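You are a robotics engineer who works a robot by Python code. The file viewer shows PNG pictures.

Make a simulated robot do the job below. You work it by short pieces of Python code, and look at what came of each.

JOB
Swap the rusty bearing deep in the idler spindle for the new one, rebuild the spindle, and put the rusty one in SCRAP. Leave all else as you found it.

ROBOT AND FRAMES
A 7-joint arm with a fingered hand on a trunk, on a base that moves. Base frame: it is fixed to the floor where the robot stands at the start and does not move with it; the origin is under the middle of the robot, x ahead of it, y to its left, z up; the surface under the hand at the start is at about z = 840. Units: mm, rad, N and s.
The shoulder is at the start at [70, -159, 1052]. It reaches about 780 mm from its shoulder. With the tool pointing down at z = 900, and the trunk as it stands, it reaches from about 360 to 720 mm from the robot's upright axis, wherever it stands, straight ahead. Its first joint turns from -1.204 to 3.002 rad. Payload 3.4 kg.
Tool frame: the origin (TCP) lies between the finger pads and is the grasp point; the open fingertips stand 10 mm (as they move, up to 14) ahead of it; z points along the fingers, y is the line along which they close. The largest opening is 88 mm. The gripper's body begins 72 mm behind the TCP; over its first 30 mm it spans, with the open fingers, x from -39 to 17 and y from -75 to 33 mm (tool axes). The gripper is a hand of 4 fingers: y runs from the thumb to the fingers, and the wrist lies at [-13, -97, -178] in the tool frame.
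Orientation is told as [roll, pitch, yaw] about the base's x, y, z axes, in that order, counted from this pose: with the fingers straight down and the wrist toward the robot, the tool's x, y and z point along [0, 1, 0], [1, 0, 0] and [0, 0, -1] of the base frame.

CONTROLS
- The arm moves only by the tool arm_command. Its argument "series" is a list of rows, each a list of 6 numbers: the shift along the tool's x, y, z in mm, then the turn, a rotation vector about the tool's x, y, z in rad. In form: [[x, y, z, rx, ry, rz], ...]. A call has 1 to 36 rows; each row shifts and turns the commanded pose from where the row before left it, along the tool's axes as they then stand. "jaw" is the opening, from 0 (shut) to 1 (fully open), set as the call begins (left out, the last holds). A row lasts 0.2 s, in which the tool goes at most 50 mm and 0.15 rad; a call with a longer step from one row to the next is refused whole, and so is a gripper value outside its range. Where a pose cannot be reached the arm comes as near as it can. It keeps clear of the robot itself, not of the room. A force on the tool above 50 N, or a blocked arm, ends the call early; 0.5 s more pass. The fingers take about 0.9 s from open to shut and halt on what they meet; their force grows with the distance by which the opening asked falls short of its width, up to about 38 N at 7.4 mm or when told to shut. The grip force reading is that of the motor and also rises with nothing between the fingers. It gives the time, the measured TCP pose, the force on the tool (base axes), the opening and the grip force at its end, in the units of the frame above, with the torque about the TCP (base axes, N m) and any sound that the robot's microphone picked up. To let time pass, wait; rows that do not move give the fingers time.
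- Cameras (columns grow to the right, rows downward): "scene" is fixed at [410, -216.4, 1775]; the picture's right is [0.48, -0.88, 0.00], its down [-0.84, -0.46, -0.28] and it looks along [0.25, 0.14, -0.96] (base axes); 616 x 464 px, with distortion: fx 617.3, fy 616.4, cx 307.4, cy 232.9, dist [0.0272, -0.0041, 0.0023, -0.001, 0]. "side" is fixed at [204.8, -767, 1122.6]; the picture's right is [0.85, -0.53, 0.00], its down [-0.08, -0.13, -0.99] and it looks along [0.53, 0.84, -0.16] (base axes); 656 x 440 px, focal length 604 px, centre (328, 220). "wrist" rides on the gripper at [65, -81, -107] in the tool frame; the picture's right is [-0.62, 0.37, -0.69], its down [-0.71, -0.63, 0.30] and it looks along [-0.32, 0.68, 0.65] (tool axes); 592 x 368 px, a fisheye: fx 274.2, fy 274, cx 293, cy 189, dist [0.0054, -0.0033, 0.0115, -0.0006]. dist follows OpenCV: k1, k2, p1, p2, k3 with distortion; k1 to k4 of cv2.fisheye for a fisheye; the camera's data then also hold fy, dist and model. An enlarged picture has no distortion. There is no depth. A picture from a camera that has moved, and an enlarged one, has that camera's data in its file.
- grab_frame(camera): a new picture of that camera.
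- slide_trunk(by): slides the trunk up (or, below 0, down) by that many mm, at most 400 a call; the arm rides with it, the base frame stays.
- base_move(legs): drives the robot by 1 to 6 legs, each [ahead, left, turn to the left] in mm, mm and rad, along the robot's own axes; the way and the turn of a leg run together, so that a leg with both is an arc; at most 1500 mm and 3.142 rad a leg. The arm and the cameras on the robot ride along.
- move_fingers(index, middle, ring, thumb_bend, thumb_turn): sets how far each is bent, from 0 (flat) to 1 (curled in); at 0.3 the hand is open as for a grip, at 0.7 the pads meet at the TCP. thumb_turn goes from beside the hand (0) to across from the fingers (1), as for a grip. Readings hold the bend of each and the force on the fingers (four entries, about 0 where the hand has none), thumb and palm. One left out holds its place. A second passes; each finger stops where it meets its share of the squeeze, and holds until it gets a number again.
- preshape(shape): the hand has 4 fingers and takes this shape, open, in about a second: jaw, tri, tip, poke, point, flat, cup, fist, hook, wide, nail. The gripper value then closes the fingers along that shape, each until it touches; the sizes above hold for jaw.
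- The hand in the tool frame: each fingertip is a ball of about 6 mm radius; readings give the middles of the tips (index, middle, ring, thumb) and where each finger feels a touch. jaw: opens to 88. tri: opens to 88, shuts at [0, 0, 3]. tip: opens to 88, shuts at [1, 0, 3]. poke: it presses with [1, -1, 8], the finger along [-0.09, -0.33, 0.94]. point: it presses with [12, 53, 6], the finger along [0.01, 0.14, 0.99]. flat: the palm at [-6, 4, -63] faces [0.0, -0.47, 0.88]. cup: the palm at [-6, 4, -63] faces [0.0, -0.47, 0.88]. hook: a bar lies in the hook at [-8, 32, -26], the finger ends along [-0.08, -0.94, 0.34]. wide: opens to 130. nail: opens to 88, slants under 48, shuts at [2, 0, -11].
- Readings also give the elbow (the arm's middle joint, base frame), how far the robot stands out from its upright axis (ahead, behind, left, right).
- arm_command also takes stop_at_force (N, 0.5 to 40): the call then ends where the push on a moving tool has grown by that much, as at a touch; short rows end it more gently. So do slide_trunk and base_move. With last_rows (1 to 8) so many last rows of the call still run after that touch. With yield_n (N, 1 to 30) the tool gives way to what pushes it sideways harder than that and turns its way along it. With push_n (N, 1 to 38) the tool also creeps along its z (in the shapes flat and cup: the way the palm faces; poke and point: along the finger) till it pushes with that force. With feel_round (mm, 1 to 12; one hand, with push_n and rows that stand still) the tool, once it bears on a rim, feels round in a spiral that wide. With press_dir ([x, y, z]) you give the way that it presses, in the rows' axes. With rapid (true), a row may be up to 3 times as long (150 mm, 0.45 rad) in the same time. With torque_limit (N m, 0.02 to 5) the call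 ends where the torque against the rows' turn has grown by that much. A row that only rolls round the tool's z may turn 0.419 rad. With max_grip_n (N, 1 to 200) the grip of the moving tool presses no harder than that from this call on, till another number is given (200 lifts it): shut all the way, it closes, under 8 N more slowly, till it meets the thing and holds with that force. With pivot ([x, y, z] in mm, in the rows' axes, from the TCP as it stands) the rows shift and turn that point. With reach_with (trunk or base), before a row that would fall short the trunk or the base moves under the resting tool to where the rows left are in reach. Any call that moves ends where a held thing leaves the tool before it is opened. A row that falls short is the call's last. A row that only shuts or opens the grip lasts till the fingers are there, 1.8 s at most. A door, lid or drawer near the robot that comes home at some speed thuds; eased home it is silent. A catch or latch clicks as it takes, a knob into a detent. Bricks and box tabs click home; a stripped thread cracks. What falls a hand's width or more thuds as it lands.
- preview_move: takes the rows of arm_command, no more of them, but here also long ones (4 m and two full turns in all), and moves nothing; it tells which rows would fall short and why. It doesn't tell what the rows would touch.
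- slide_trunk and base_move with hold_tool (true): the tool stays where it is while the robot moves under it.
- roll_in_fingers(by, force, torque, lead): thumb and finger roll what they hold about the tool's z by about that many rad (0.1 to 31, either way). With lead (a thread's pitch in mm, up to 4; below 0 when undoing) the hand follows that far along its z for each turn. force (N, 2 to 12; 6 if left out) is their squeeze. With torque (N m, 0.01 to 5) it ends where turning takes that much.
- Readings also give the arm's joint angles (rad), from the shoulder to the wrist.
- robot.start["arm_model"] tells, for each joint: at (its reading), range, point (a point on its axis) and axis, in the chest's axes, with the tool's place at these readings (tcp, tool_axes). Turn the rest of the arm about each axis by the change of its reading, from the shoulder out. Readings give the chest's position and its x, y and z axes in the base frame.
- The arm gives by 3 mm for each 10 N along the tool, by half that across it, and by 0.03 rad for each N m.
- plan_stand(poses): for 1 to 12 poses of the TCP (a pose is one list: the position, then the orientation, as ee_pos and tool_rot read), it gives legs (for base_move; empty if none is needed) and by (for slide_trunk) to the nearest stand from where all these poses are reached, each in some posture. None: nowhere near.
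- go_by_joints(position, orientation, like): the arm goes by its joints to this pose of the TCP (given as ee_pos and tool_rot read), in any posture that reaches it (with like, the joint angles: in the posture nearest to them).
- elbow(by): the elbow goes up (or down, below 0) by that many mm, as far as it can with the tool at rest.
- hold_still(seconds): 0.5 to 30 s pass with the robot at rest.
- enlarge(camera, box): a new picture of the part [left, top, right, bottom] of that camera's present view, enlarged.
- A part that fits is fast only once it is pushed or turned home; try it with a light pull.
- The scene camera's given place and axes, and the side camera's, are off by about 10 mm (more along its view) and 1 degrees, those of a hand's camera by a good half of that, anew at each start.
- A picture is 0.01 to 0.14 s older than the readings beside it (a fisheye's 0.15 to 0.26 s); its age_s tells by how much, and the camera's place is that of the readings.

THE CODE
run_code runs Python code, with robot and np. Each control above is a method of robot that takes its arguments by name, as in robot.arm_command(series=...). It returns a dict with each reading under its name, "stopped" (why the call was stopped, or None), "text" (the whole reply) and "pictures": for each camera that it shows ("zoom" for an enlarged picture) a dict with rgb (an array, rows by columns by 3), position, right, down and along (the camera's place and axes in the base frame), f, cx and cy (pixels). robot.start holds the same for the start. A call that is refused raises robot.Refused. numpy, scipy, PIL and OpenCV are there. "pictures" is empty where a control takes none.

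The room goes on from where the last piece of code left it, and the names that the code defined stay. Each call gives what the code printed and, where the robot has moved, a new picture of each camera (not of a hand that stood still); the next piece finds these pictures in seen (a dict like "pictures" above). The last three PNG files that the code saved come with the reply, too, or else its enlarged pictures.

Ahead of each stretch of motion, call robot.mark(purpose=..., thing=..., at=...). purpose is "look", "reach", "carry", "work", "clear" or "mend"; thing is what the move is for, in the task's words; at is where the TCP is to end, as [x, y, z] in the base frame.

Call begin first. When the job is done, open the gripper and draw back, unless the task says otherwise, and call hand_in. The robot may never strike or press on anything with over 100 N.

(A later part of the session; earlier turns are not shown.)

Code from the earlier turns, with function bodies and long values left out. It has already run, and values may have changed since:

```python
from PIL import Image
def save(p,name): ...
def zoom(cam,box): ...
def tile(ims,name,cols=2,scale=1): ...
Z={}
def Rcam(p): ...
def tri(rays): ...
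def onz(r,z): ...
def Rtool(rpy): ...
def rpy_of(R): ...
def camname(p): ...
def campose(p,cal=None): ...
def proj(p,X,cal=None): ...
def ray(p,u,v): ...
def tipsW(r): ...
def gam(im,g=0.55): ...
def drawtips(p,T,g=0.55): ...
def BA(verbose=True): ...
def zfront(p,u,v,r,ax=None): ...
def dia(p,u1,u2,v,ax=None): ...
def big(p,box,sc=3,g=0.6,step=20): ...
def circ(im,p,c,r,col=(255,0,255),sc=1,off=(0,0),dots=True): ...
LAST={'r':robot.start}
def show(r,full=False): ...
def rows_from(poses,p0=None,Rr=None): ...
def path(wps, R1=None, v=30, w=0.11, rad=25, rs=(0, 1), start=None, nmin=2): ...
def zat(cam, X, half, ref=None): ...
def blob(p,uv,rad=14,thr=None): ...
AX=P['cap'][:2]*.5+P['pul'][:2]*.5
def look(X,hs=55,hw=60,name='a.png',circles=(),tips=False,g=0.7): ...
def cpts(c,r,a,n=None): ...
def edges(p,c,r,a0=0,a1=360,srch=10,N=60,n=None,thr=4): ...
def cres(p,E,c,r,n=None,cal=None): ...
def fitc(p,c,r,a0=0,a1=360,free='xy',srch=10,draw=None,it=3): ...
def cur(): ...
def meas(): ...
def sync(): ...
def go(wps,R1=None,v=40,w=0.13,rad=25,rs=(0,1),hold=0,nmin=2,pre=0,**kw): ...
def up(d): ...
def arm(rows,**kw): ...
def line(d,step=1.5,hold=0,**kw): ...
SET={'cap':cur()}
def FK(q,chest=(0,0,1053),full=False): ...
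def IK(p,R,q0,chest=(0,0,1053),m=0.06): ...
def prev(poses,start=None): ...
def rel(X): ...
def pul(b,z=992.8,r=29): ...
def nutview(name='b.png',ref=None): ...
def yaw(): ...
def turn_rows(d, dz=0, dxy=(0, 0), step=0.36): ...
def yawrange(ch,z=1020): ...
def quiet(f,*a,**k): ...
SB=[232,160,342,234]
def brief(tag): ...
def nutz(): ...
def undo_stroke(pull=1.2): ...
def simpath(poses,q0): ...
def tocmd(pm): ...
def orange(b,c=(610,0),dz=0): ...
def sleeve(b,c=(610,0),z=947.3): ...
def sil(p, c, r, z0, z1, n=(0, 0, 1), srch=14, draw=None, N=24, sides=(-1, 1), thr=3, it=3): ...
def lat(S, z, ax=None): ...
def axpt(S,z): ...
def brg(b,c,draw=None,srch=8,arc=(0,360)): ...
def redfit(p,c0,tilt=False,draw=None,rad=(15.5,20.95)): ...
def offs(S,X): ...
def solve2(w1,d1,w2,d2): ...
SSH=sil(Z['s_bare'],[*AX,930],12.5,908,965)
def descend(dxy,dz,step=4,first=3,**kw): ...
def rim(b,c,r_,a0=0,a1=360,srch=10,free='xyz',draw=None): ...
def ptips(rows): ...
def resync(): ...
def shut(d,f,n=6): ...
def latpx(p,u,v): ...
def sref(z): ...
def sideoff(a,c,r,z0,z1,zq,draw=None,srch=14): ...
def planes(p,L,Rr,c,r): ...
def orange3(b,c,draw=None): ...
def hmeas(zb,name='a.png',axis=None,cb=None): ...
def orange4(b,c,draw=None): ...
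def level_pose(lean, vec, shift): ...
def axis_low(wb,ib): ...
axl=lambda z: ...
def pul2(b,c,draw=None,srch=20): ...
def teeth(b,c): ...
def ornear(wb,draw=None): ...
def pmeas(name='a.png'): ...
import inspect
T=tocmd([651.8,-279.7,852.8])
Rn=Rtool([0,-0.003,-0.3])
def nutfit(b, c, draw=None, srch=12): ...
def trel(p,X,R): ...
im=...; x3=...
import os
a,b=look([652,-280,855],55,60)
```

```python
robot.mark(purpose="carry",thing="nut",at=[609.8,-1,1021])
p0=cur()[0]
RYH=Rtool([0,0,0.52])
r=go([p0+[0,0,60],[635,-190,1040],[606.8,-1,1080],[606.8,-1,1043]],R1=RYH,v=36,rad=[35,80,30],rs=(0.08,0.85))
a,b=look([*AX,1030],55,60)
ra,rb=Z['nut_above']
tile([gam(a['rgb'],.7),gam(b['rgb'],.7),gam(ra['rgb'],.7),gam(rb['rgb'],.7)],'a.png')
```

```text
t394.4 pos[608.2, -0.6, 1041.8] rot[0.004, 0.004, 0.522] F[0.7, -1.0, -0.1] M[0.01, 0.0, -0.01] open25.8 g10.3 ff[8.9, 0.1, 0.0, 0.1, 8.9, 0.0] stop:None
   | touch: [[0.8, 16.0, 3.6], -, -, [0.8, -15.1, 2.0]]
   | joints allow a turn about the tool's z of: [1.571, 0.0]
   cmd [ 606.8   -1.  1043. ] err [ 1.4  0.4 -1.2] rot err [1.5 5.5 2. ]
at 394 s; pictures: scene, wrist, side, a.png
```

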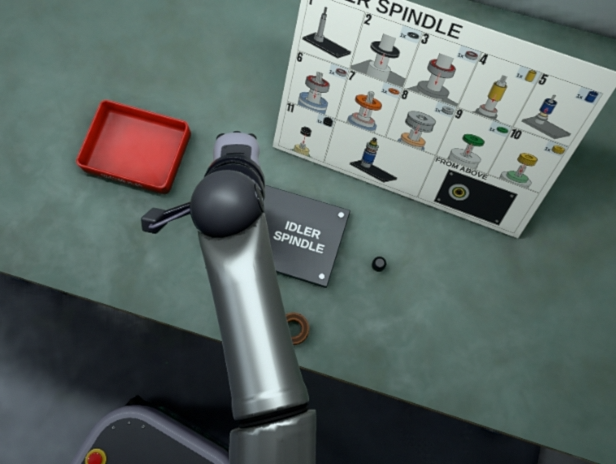

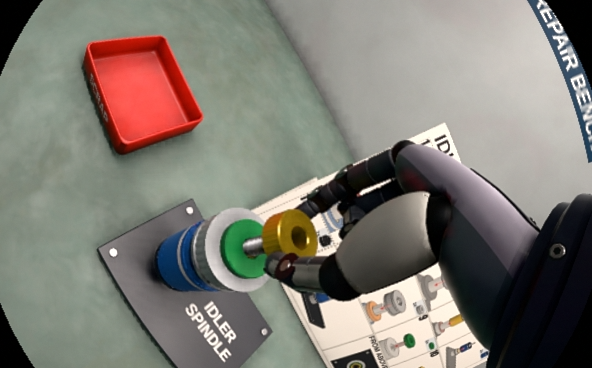

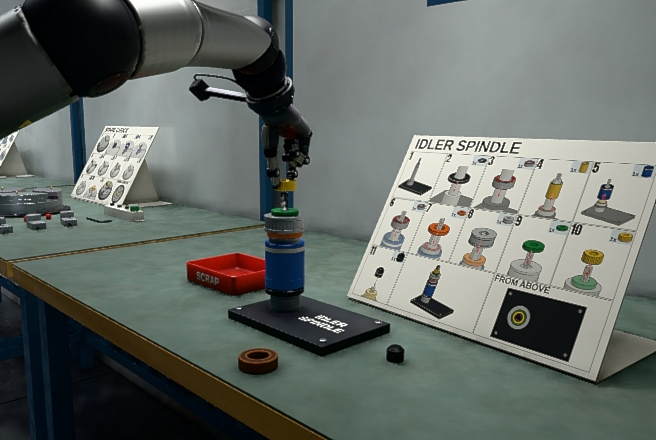

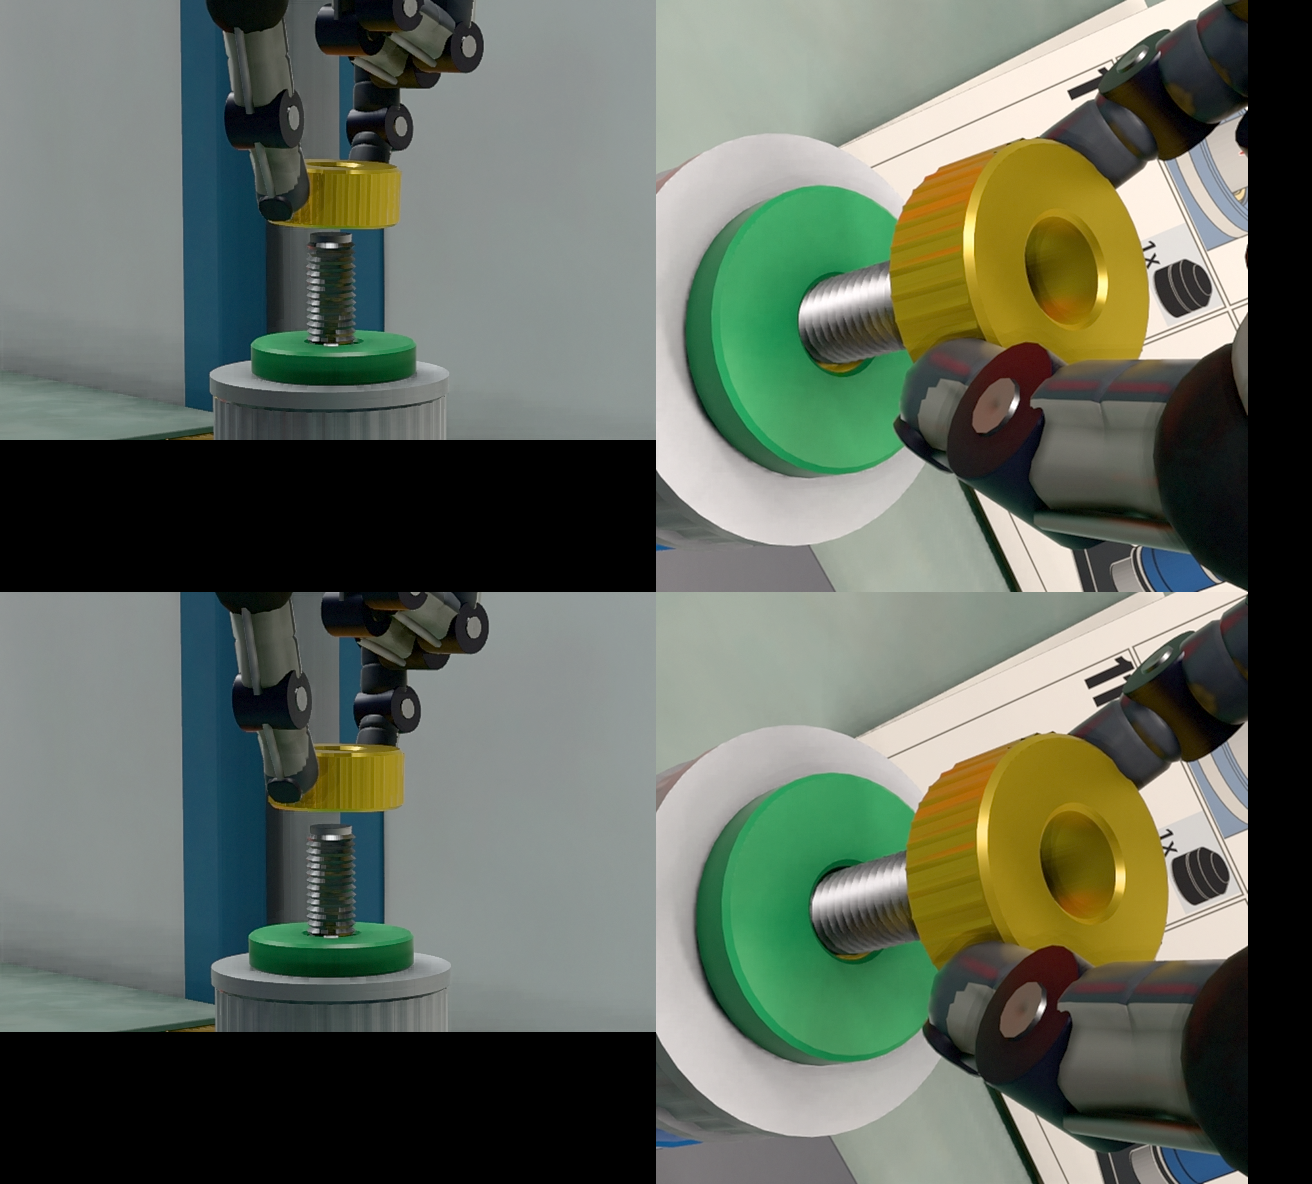

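```python
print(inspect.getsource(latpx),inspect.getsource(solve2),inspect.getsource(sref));print(SSH)
def nutoff(b,zt,draw):
    m=meas()[0]
    xn=fitc(b,[m[0],m[1],zt],15.7,a0=-70,a1=190,free='xy',srch=20,draw=draw,it=4)
    xg=fitc(b,[610,-0.5,1000.5],19.7,a0=90,a1=260,free='xy',srch=14,draw=draw,it=4)
    o=campose(b)[0];v=xg[0][:3]-o;v[2]=0;v/=np.linalg.norm(v);wv=np.cross(v,[0,0,1])
    return xn,xg,v,wv,(xn[0][:3]-xg[0][:3])@wv
im=b['rgb'].copy();print(nutoff(b,1043.3,im))
im2=rb['rgb'].copy();print(nutoff(rb,1045.5,im2))
fa,fb=Z['nut_free'];im3=fb['rgb'].copy();print(nutoff(fb,1024,im3))
tile([im,im2,im3,big(a,(245,140,425,360),3)],'a.png')
```

```text
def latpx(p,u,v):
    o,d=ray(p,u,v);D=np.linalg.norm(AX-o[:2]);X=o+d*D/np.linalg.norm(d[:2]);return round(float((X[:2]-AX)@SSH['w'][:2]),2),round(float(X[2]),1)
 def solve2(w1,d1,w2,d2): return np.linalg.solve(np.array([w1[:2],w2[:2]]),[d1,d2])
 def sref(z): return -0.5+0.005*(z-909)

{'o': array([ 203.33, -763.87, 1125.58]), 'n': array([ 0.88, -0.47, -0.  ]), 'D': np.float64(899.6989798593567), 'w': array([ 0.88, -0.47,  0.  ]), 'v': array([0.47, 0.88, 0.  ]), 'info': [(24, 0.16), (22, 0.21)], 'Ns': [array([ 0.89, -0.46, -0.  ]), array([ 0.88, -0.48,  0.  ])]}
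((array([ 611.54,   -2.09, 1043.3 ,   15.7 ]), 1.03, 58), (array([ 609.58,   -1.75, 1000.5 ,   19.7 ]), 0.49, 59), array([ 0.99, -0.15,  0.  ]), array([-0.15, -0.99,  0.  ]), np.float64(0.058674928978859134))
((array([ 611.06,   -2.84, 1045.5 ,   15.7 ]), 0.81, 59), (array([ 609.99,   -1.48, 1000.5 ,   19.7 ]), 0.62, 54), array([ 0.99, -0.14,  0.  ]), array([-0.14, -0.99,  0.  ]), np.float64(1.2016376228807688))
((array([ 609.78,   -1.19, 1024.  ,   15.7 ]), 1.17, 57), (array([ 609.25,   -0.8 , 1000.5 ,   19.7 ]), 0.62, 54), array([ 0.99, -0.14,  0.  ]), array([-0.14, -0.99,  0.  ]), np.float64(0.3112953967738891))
at 394 s; pictures: a.png
```

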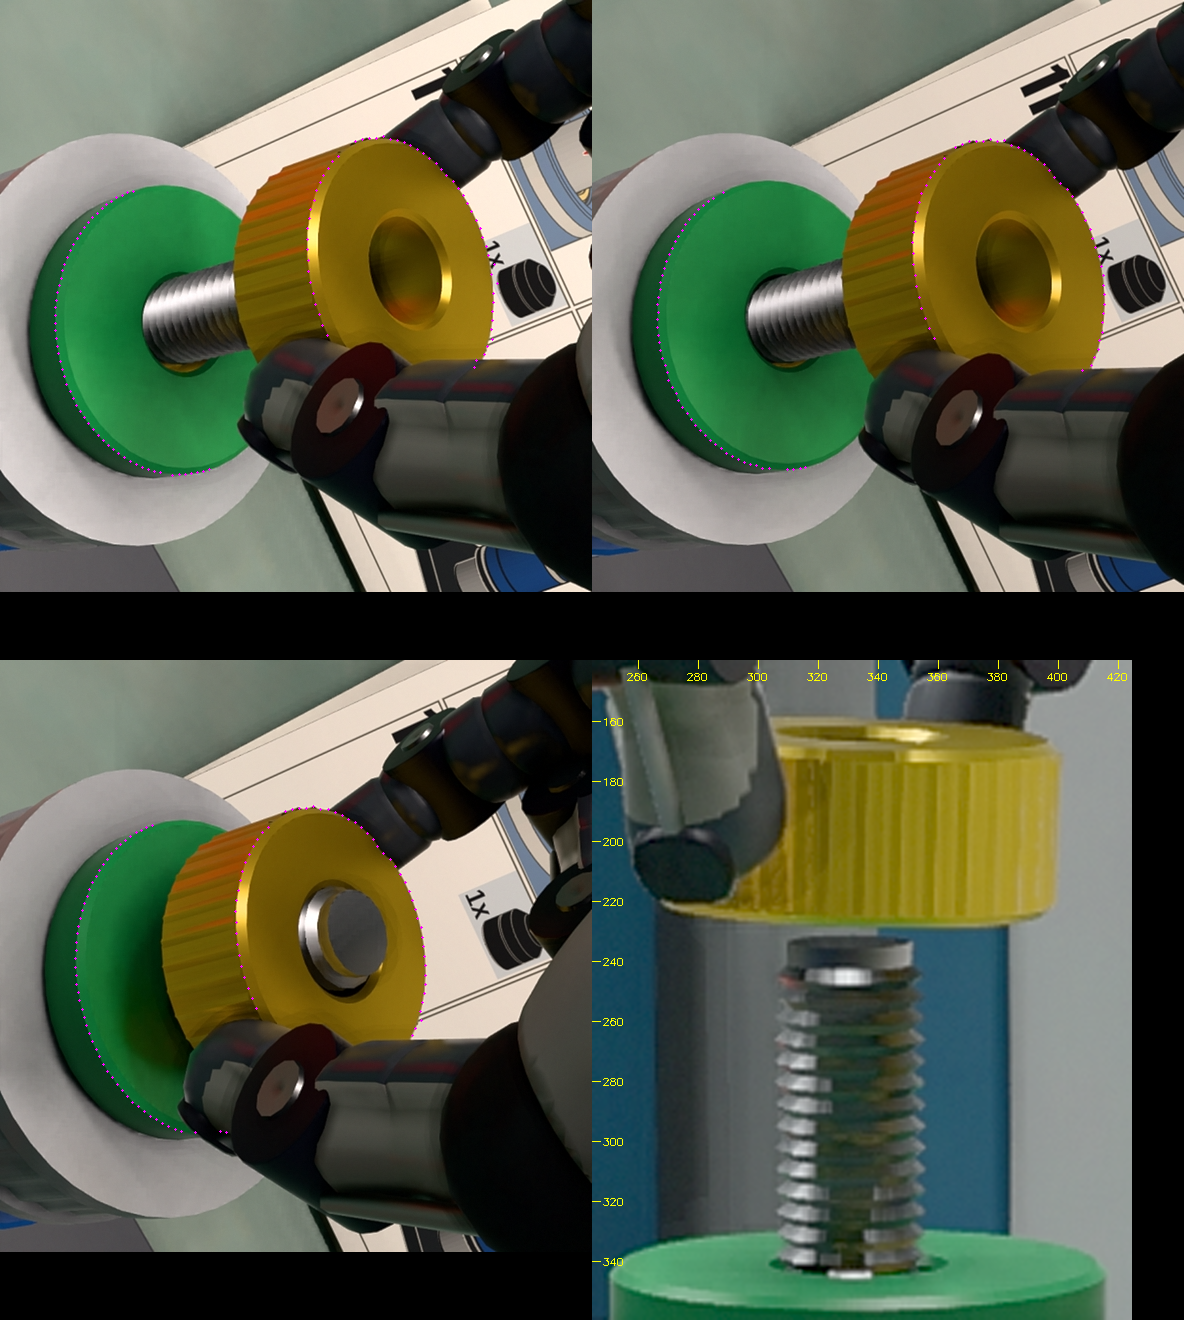

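```python
r=descend([-0.4,0.45],24,step=1.6,first=2.5,stop_at_force=3.5)
a,b=look([*AX,1020],55,60)
print(nutz()[:2])
tile([gam(a['rgb'],.7),gam(b['rgb'],.7),gam(fa['rgb'],.7),gam(fb['rgb'],.7)],'a.png')
```

```text
t397.8 pos[607.9, -1.5, 1022.5] rot[0.001, 0.001, 0.522] F[1.0, 1.2, 2.4] M[0.01, -0.04, -0.01] open25.5 g10.0 ff[9.8, 0.0, 0.0, 0.0, 8.8, 0.1] stop:None
   | touch: [[1.3, 16.1, 4.2], -, -, [1.5, -15.3, 1.9]]
   | joints allow a turn about the tool's z of: [1.745, 0.0]
   cmd [ 606.4    -0.55 1019.  ] err [ 1.5  -0.95  3.5 ] rot err [0.4 1.4 2. ]
(1023.45, 1010.03)
at 398 s; pictures: scene, wrist, side, a.png
```

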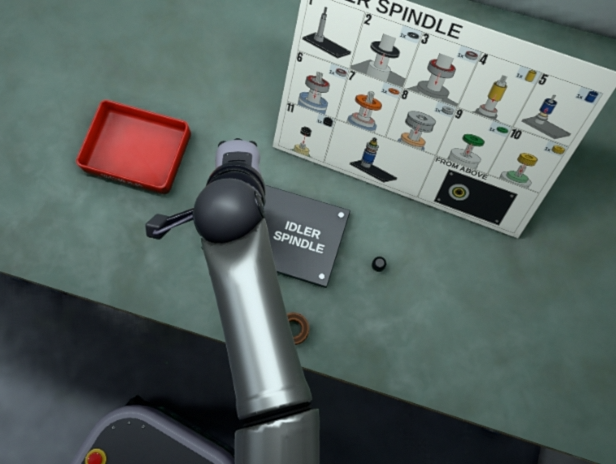

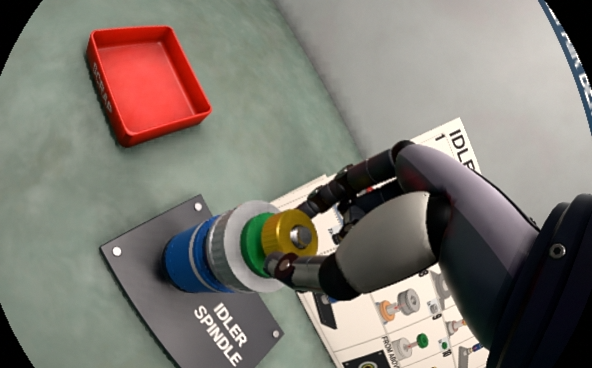

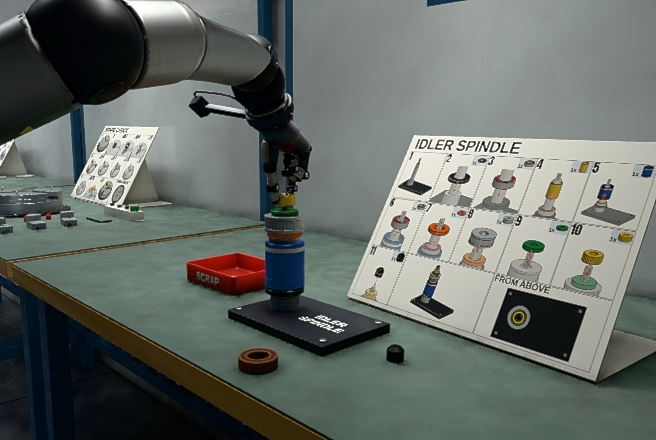

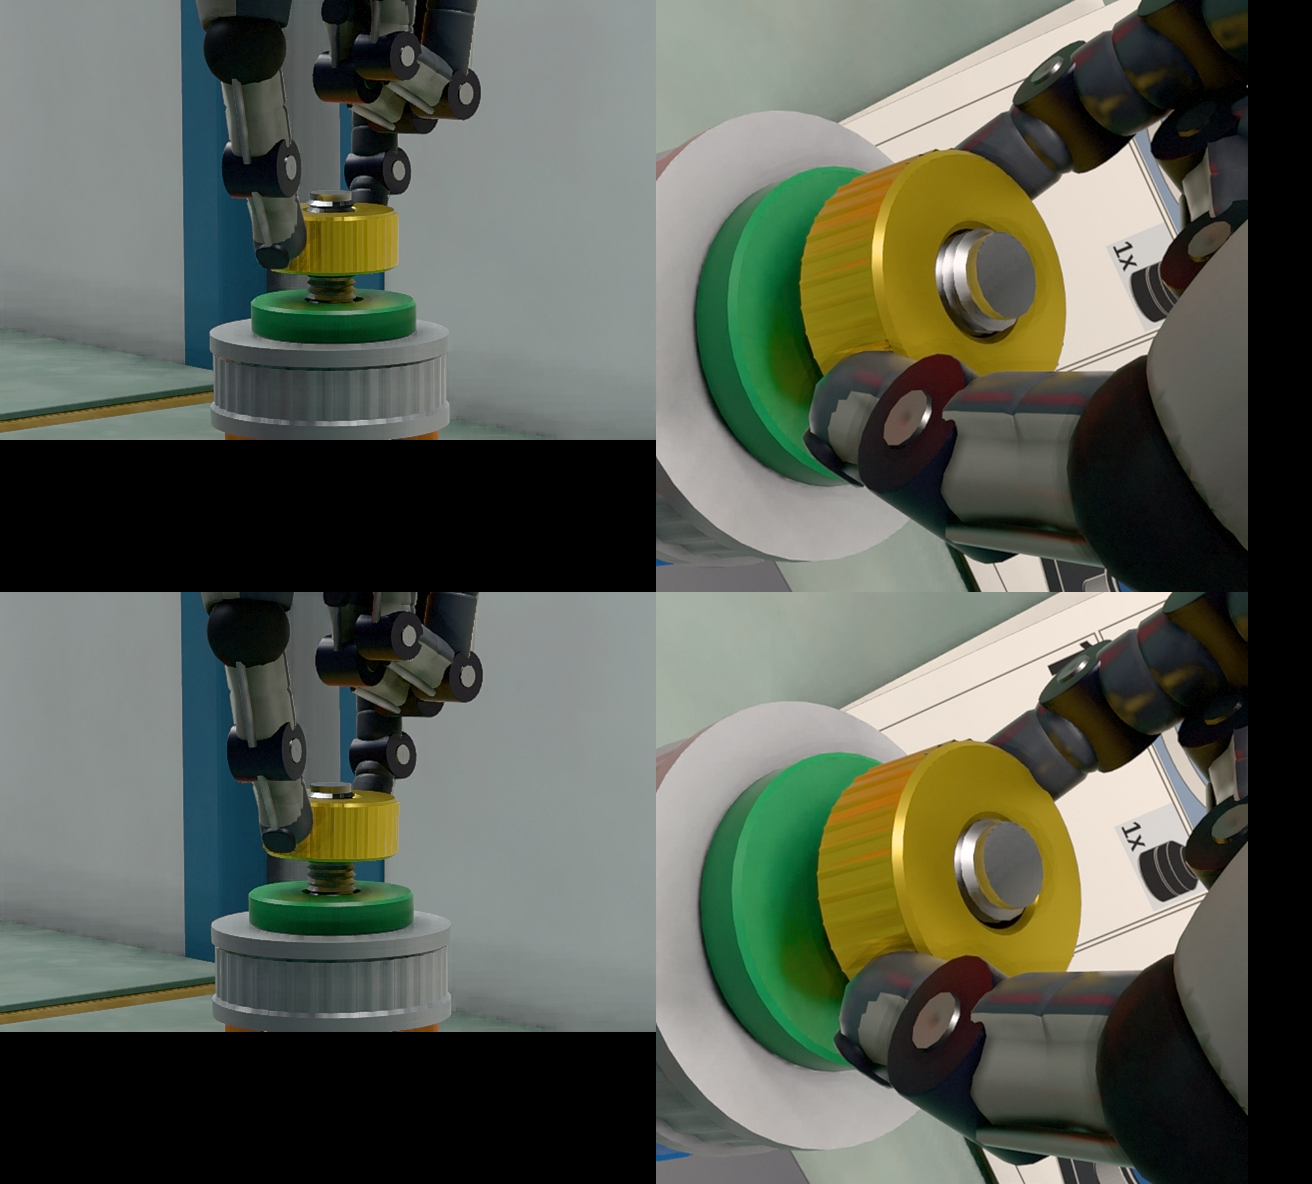

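```python
robot.mark(purpose="work",thing="nut (screw on)",at=[608,-1,1014])
r=arm(turn_rows(-1.6,-0.45),torque_limit=0.18)
a,b=look([*AX,1020],55,60)
print(yaw())
print(SB)
```

```text
t399.5 pos[608.6, -0.4, 1021.5] rot[-0.004, 0.001, -1.077] F[2.6, 2.0, 3.9] M[-0.03, -0.03, 0.02] open25.6 g10.3 ff[9.5, 0.0, 0.0, 0.0, 9.6, 0.0] stop:None
   | touch: [[1.2, 15.8, 3.5], -, -, [0.7, -15.2, 2.6]]
   | joints allow a turn about the tool's z of: [0.175, -1.745]
   cmd [ 606.4    -0.55 1018.55] err [2.2  0.15 2.95] rot err [-1.  4.  3.]
-1.079999999999999
[232, 160, 342, 234]
at 400 s; pictures: scene, wrist, side, a.png
```

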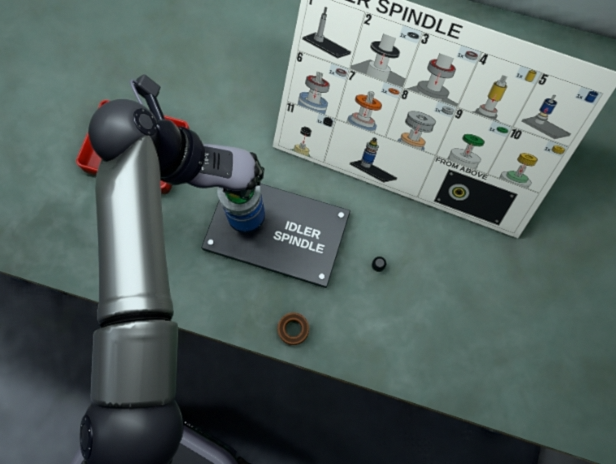

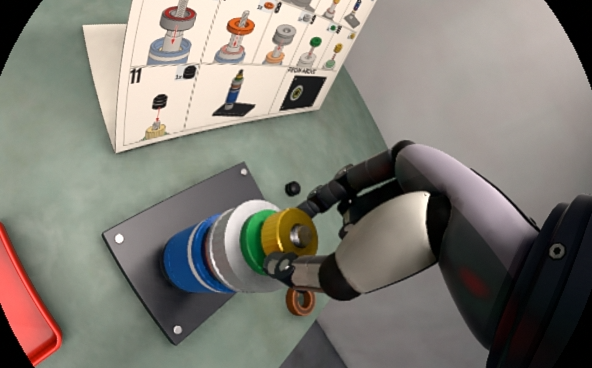

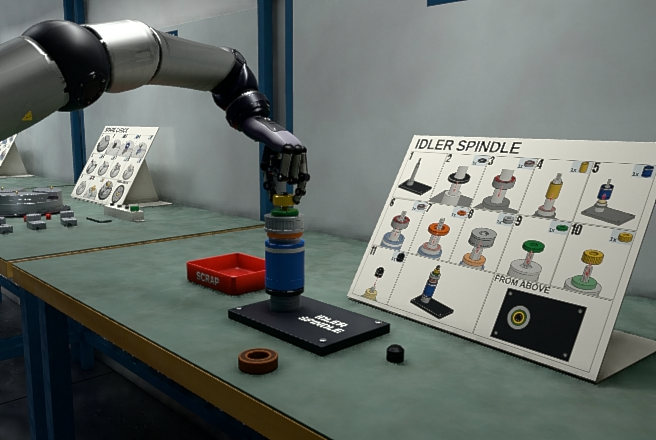

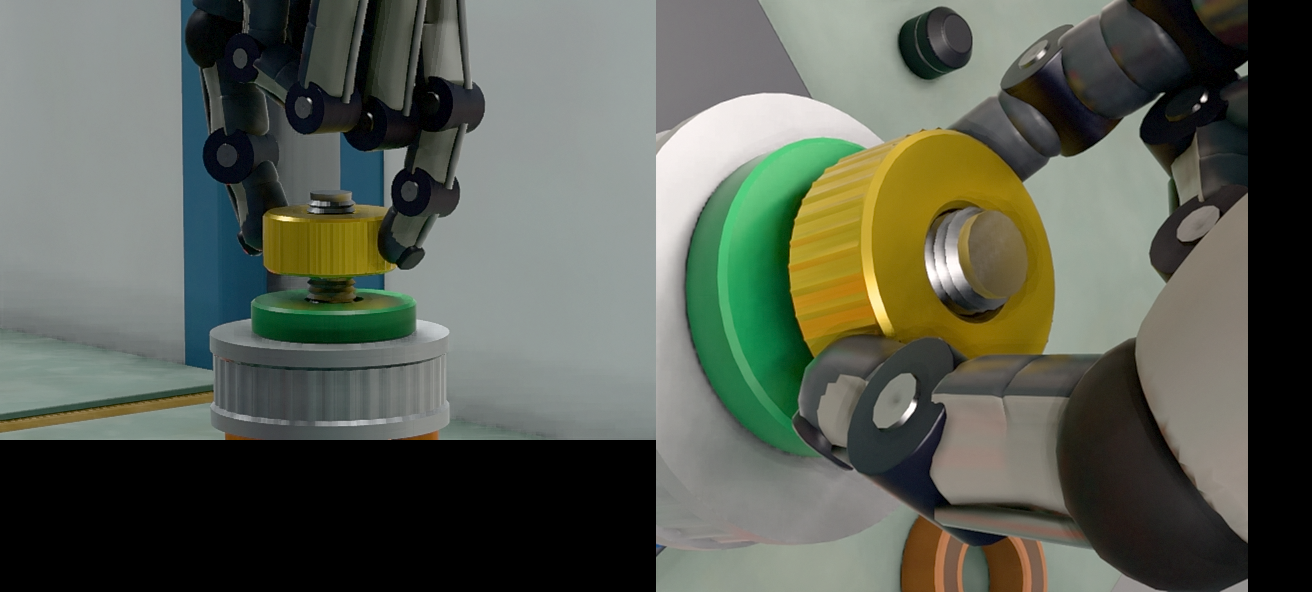

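```python
YH,YL=0.52,-1.08
def back(dz=0,dxy=(0,0)):
    return quiet(arm,[[0]*6]*3+turn_rows(YH-yaw(),dz,dxy),jaw=0.5)
def fwd(dz=-0.446,g=10,tl=0.15):
    return quiet(arm,[[0]*6]*4+turn_rows(YL-yaw(),dz),jaw=0,max_grip_n=g,torque_limit=tl)
for k in range(4):
    back(dz=1.2 if k==0 else 0,dxy=(0.7,0.4) if k==0 else (0,0));brief('b');print('  nut',nutz()[:2])
    r=fwd();brief('f')
    if r['stopped']: break
a,b=look([*AX,1020],55,60)
```

```text
Traceback (most recent call last):
  File "code108", line 7, in <module>
    back(dz=1.2 if k==0 else 0,dxy=(0.7,0.4) if k==0 else (0,0));brief('b');print('  nut',nutz()[:2])
    ~~~~^^^^^^^^^^^^^^^^^^^^^^^^^^^^^^^^^^^^^^^^^^^^^^^^^^^^^^^^
  File "code108", line 3, in back
    return quiet(arm,[[0]*6]*3+turn_rows(YH-yaw(),dz,dxy),jaw=0.5)
  File "code25", line 4, in quiet
    with contextlib.redirect_stdout(io.StringIO()): return f(*a,**k)
                                    ^^^^^^^^^^^
AttributeError: 'numpy.ndarray' object has no attribute 'StringIO'
at 400 s; pictures: none, as the robot has not moved
```

```python
import io as _io, contextlib
def quiet(f,*a,**k):
    with contextlib.redirect_stdout(_io.StringIO()): return f(*a,**k)
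brief('now')
for k in range(4):
    back(dz=1.2 if k==0 else 0,dxy=(0.7,0.4) if k==0 else (0,0));brief('b');print('  nut',nutz()[:2])
    r=fwd();brief('f')
    if r['stopped']: break
a,b=look([*AX,1020],55,60)
```

```text
now 399.5 [608.6, -0.4, 1021.5] yaw -1.077 F [2.6, 2.0, 3.9] Mz 0.02 op 25.6 ff 9.5 9.6 ['touch: [[1.2, 15.8, 3.5], -, -, [0.7, -15.2, 2.6]]'] 
b 403.6 [609.5, -0.1, 1021.4] yaw 0.518 F [0.1, -0.5, -0.1] Mz -0.03 op 44.3 ff 0.1 0.0 [] 
  nut (1022.71, 1009.54)
f 407.0 [611.6, 0.4, 1019.0] yaw -1.083 F [2.6, -1.1, 1.4] Mz 0.03 op 27.6 ff 10.2 7.8 ['touch: [[-0.4, 15.2, 3.2], -, -, [-0.2, -15.9, 2.1]]'] 
b 410.3 [611.1, -0.2, 1020.2] yaw 0.522 F [0.5, 0.1, 0.0] Mz -0.01 op 43.7 ff 0.1 0.0 [] 
  nut (1022.22, 1009.06)
f 413.6 [610.4, -0.6, 1020.5] yaw -1.077 F [2.6, -1.5, 0.1] Mz 0.07 op 25.8 ff 10.9 8.2 ['touch: [[0.4, 16.3, 3.2], -, -, [-0.9, -16.3, 2.8]]'] 
b 416.8 [609.4, 0.3, 1019.0] yaw 0.525 F [0.5, 0.6, -1.0] Mz 0.0 op 43.5 ff 0.1 0.0 [] 
  nut (1021.72, 1008.58)
f 420.1 [609.7, 0.1, 1018.6] yaw -1.077 F [1.6, -2.4, 0.0] Mz 0.04 op 24.9 ff 10.2 8.7 ['touch: [[-0.1, 16.5, 2.8], -, -, [0.4, -16.2, 3.1]]'] 
b 423.2 [610.3, 0.0, 1017.8] yaw 0.524 F [-0.3, 0.1, 0.2] Mz 0.0 op 44.4 ff 0.0 0.0 [] 
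  nut (1021.23, 1008.1)
f 426.6 [609.7, -1.3, 1018.2] yaw -1.078 F [0.8, -2.6, -0.4] Mz 0.03 op 24.8 ff 10.8 8.9 ['touch: [[0.6, 14.8, 4.0], -, -, [-0.2, -16.3, 2.6]]']
at 427 s; pictures: scene, wrist, side, a.png
```

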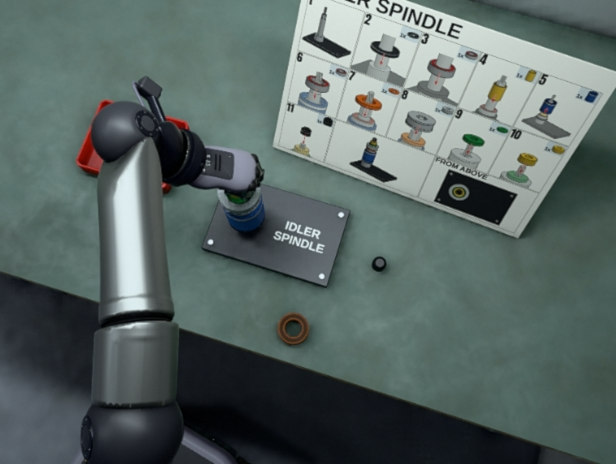

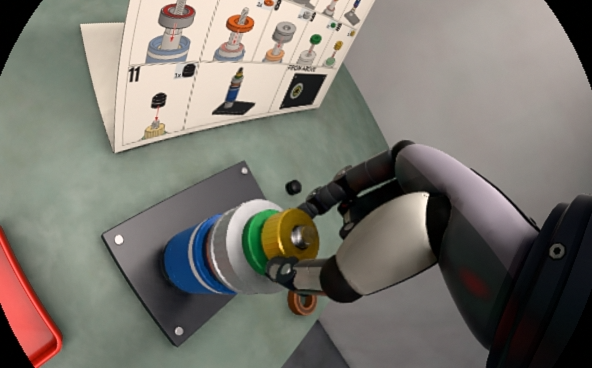

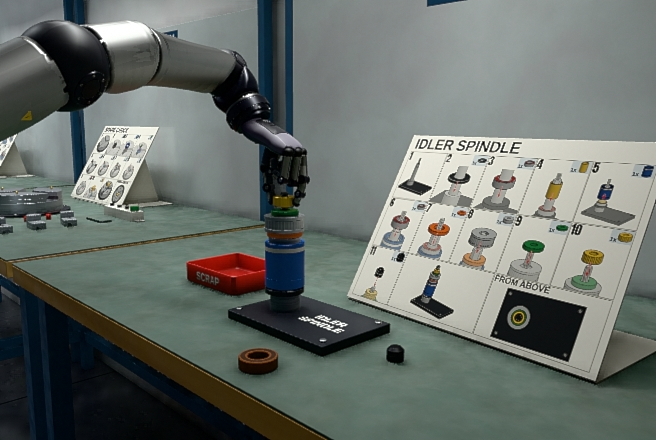

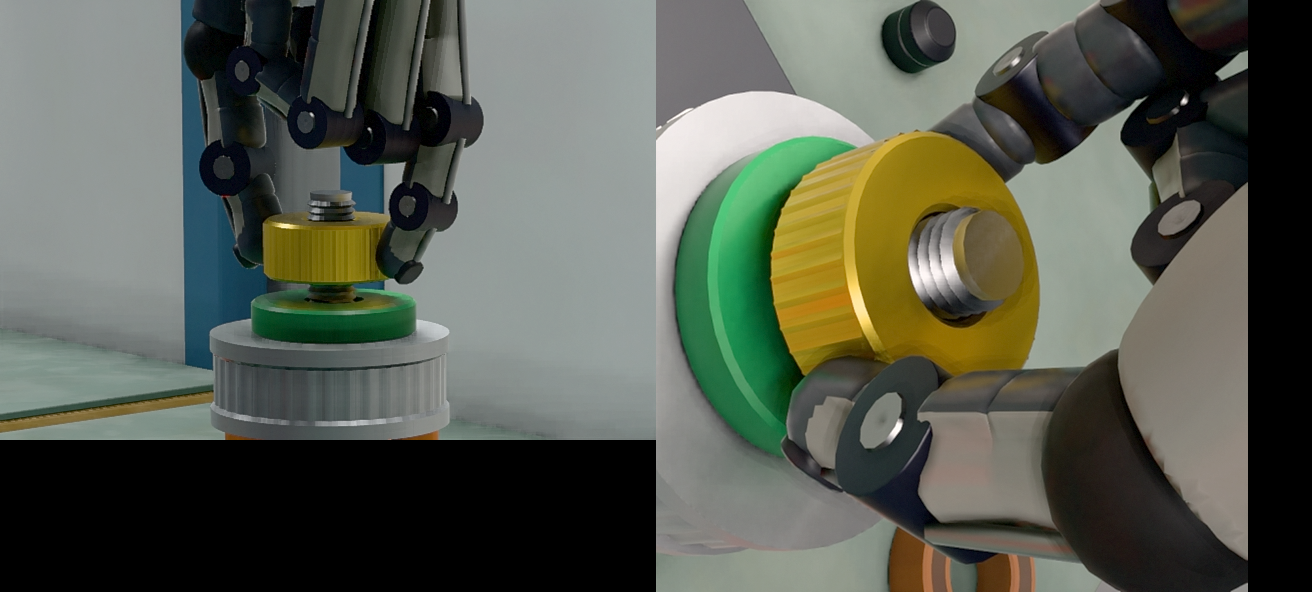

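```python
for k in range(8):
    back(dz=0.9 if k==0 else 0,dxy=(0.3,-0.3) if k==0 else (0,0));brief('b');zt=nutz()[:2];print('  nut',zt)
    r=fwd();brief('f')
    if r['stopped']: break
a,b=look([*AX,1020],55,60)
```

```text
b 429.8 [609.5, 0.7, 1019.5] yaw 0.52 F [0.6, -0.8, -0.6] Mz 0.01 op 43.7 ff 0.1 0.0 [] 
  nut (1020.99, 1007.86)
f 433.1 [610.2, -0.9, 1018.0] yaw -1.088 F [2.2, -0.9, 1.4] Mz -0.01 op 26.7 ff 10.5 8.3 ['touch: [[-0.6, 15.1, 2.9], -, -, [-0.7, -16.2, 2.1]]'] 
b 436.4 [610.8, -2.0, 1019.9] yaw 0.521 F [-0.2, 0.8, -0.2] Mz 0.01 op 44.2 ff 0.0 0.1 [] 
  nut (1020.49, 1007.37)
f 439.7 [609.6, -0.7, 1016.7] yaw -1.08 F [-1.0, -1.9, -0.6] Mz 0.02 op 27.1 ff 10.3 8.5 ['touch: [[-0.1, 15.3, 2.6], -, -, [-1.0, -15.9, 1.8]]'] 
b 442.9 [609.9, -0.0, 1019.4] yaw 0.526 F [0.7, 0.5, 0.1] Mz 0.0 op 44.0 ff 0.1 0.1 [] 
  nut (1020.0, 1006.89)
f 446.2 [611.0, -0.4, 1017.2] yaw -1.084 F [-1.0, -2.5, 0.2] Mz 0.02 op 26.8 ff 10.1 8.3 ['touch: [[-0.6, 15.4, 2.8], -, -, [-1.2, -16.5, 2.8]]'] 
b 449.4 [609.3, 1.0, 1016.9] yaw 0.524 F [-0.4, -0.9, -0.2] Mz 0.01 op 43.6 ff 0.0 0.0 [] 
  nut (1019.51, 1006.41)
f 452.8 [610.4, -1.3, 1017.0] yaw -1.082 F [0.5, -1.6, 0.3] Mz 0.03 op 24.1 ff 10.3 8.5 ['touch: [[-0.6, 15.4, 4.0], -, -, [0.5, -16.2, 3.1]]'] 
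b 456.5 [609.7, -0.2, 1014.8] yaw 0.518 F [0.8, 0.1, 0.9] Mz 0.02 op 43.1 ff 0.0 0.0 [] 
  nut (1019.26, 1005.93)
f 459.9 [610.5, -1.1, 1015.7] yaw -1.084 F [5.3, -2.6, -0.9] Mz 0.01 op 24.4 ff 12.2 8.2 ['touch: [[0.1, 14.5, 3.8], -, -, [0.5, -16.7, 1.8]]'] 
b 463.5 [609.3, -0.3, 1016.6] yaw 0.518 F [-0.6, 1.1, 0.4] Mz 0.02 op 43.7 ff 0.1 0.1 [] 
  nut (1018.77, 1005.44)
f 466.9 [611.2, -0.9, 1012.9] yaw -1.085 F [1.7, -2.5, -1.2] Mz 0.07 op 24.9 ff 11.3 8.3 ['touch: [[1.0, 15.2, 4.1], -, -, [-1.2, -16.1, 2.0]]'] 
b 470.1 [609.8, -0.0, 1015.9] yaw 0.526 F [0.1, -0.4, 0.2] Mz 0.02 op 44.6 ff 0.0 0.0 [] 
  nut (1018.27, 1004.96)
f 473.4 [610.7, -0.3, 1014.1] yaw -1.084 F [1.8, -3.2, 0.4] Mz 0.01 op 24.8 ff 11.0 7.8 ['touch: [[0.0, 16.5, 4.2], -, -, [-1.5, -16.1, 1.7]]'] 
b 476.6 [608.5, -1.3, 1015.3] yaw 0.522 F [-0.3, -0.2, -0.7] Mz 0.0 op 43.9 ff 0.0 0.0 [] 
  nut (1018.03, 1001.82)
f 480.2 [610.4, -0.1, 1014.4] yaw -1.085 F [2.7, -1.8, 1.7] Mz 0.04 op 27.2 ff 10.5 8.1 ['touch: [[0.6, 15.8, 3.3], -, -, [0.1, -14.5, 2.3]]']
at 480 s; pictures: scene, wrist, side, a.png
```

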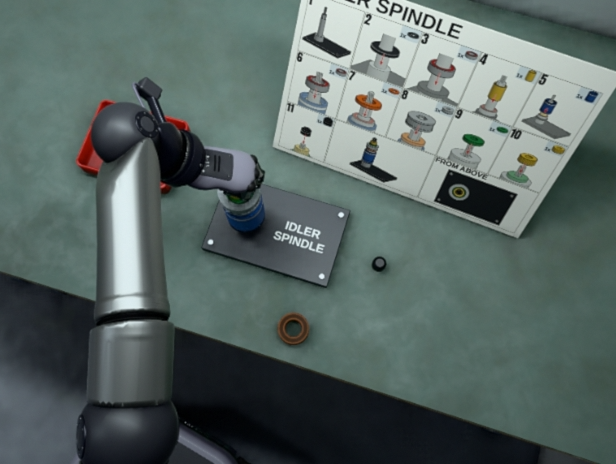

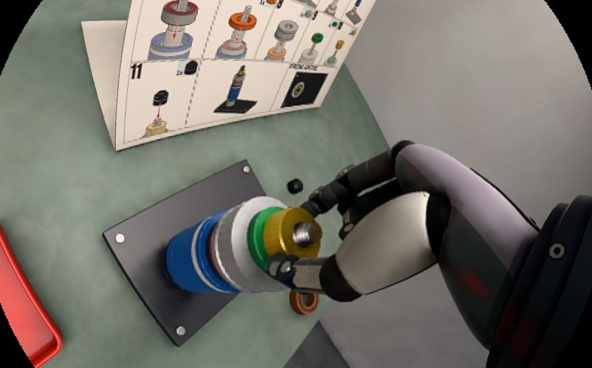

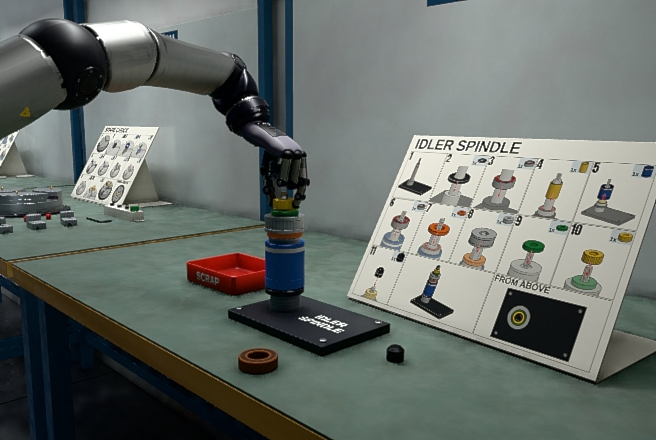

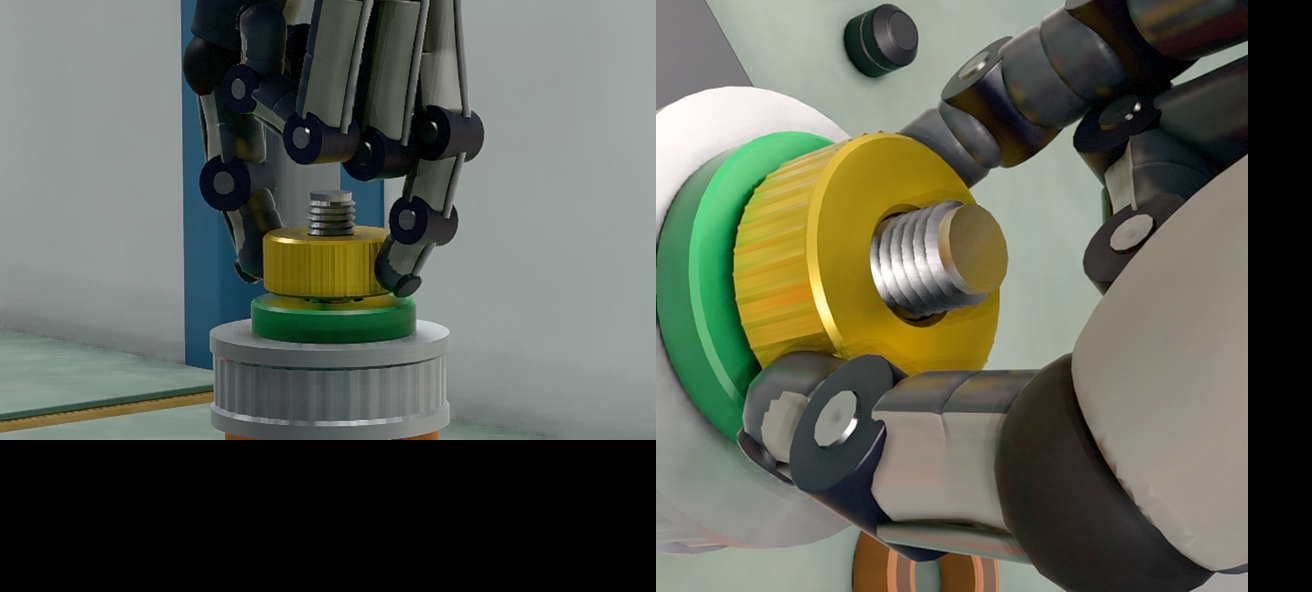

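```python
for k in range(2):
    back(dz=0.9 if k==0 else 0,dxy=(0.2,-0.2) if k==0 else (0,0));brief('b');zt=nutz()[:2];print('  nut',zt)
    r=fwd(tl=0.12);brief('f')
    if r['stopped']: break
s=nutview('a.png')
```

```text
b 483.4 [608.2, 0.7, 1015.2] yaw 0.524 F [0.7, 0.1, -0.3] Mz 0.02 op 44.2 ff 0.0 0.1 [] 
  nut (1017.54, 1001.82)
f 486.9 [609.8, 0.1, 1013.4] yaw -1.085 F [3.0, -1.9, 1.1] Mz 0.03 op 26.6 ff 10.8 8.2 ['touch: [[0.8, 16.3, 2.6], -, -, [0.2, -16.0, 0.9]]'] 
b 490.2 [609.6, 0.1, 1013.9] yaw 0.517 F [0.0, -0.3, -0.6] Mz -0.02 op 44.6 ff 0.1 0.1 [] 
  nut (1017.04, 1003.75)
f 493.6 [610.3, -0.4, 1012.9] yaw -1.081 F [2.6, -2.5, 1.5] Mz 0.06 op 24.6 ff 11.1 8.9 ['touch: [[0.0, 15.1, 3.1], -, -, [0.6, -16.3, 1.5]]']
at 494 s; pictures: scene, wrist, side, a.png
```

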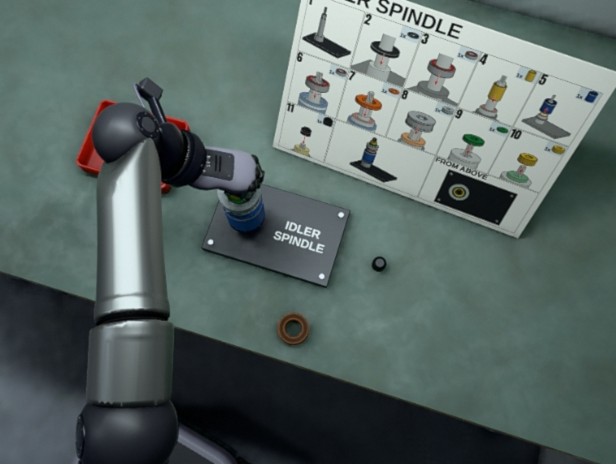

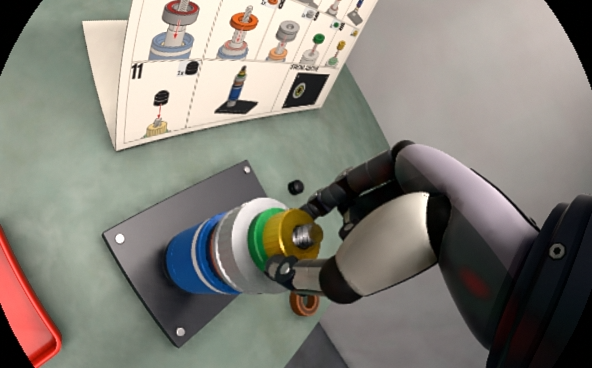

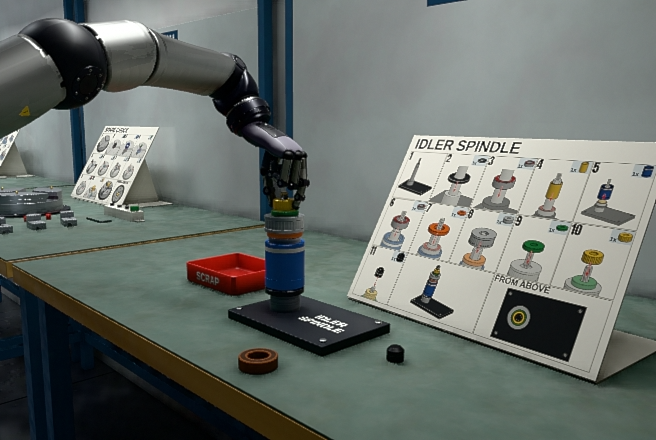

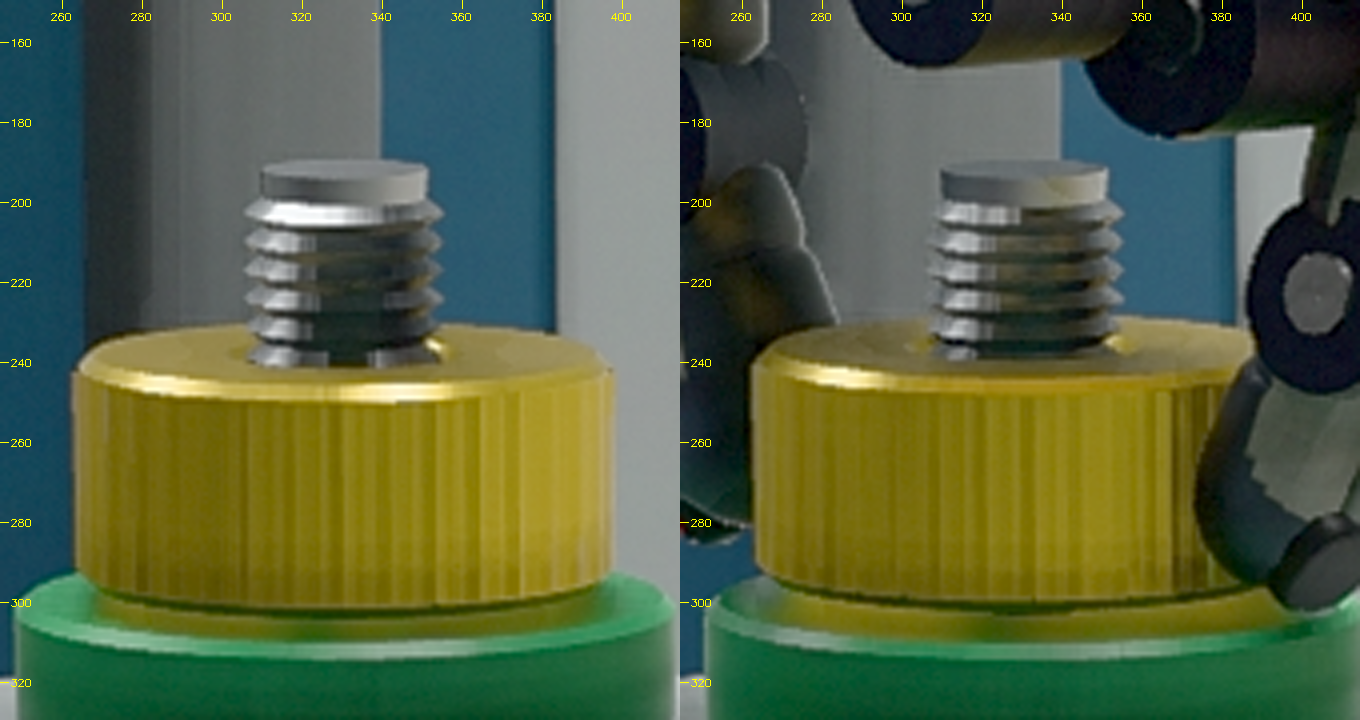

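```python
back(dz=0.5);brief('b');print(nutz()[:2])
r=arm([[0]*6]*4+turn_rows(YL-yaw(),-0.4,step=0.18),jaw=0,max_grip_n=28,torque_limit=0.3)
s=nutview('a.png');b=zat('wrist',[*AX,1015],60);Image.fromarray(b['rgb']).save('b.png')
```

```text
b 496.8 [610.4, 0.8, 1013.6] yaw 0.522 F [-0.6, -0.2, 0.2] Mz -0.01 op 43.9 ff 0.1 0.0 [] 
(1016.55, 1003.27)
t501.4 pos[609.7, -0.6, 1013.0] rot[0.0, -0.006, -1.075] F[3.6, 0.9, 0.0] M[-0.03, -0.06, 0.24] open23.3 g27.9 ff[28.4, 0.0, 0.1, 0.0, 26.5, 0.0] stop:None
   | touch: [[1.4, 16.7, 3.0], -, -, [-4.5, -15.3, 2.1]]
   | joints allow a turn about the tool's z of: [0.175, -1.745]
   cmd [ 607.6    -0.65 1015.41] err [ 2.1   0.05 -2.41] rot err [-5.3 -2.8  5. ]
at 501 s; pictures: scene, wrist, side, a.png, b.png
```

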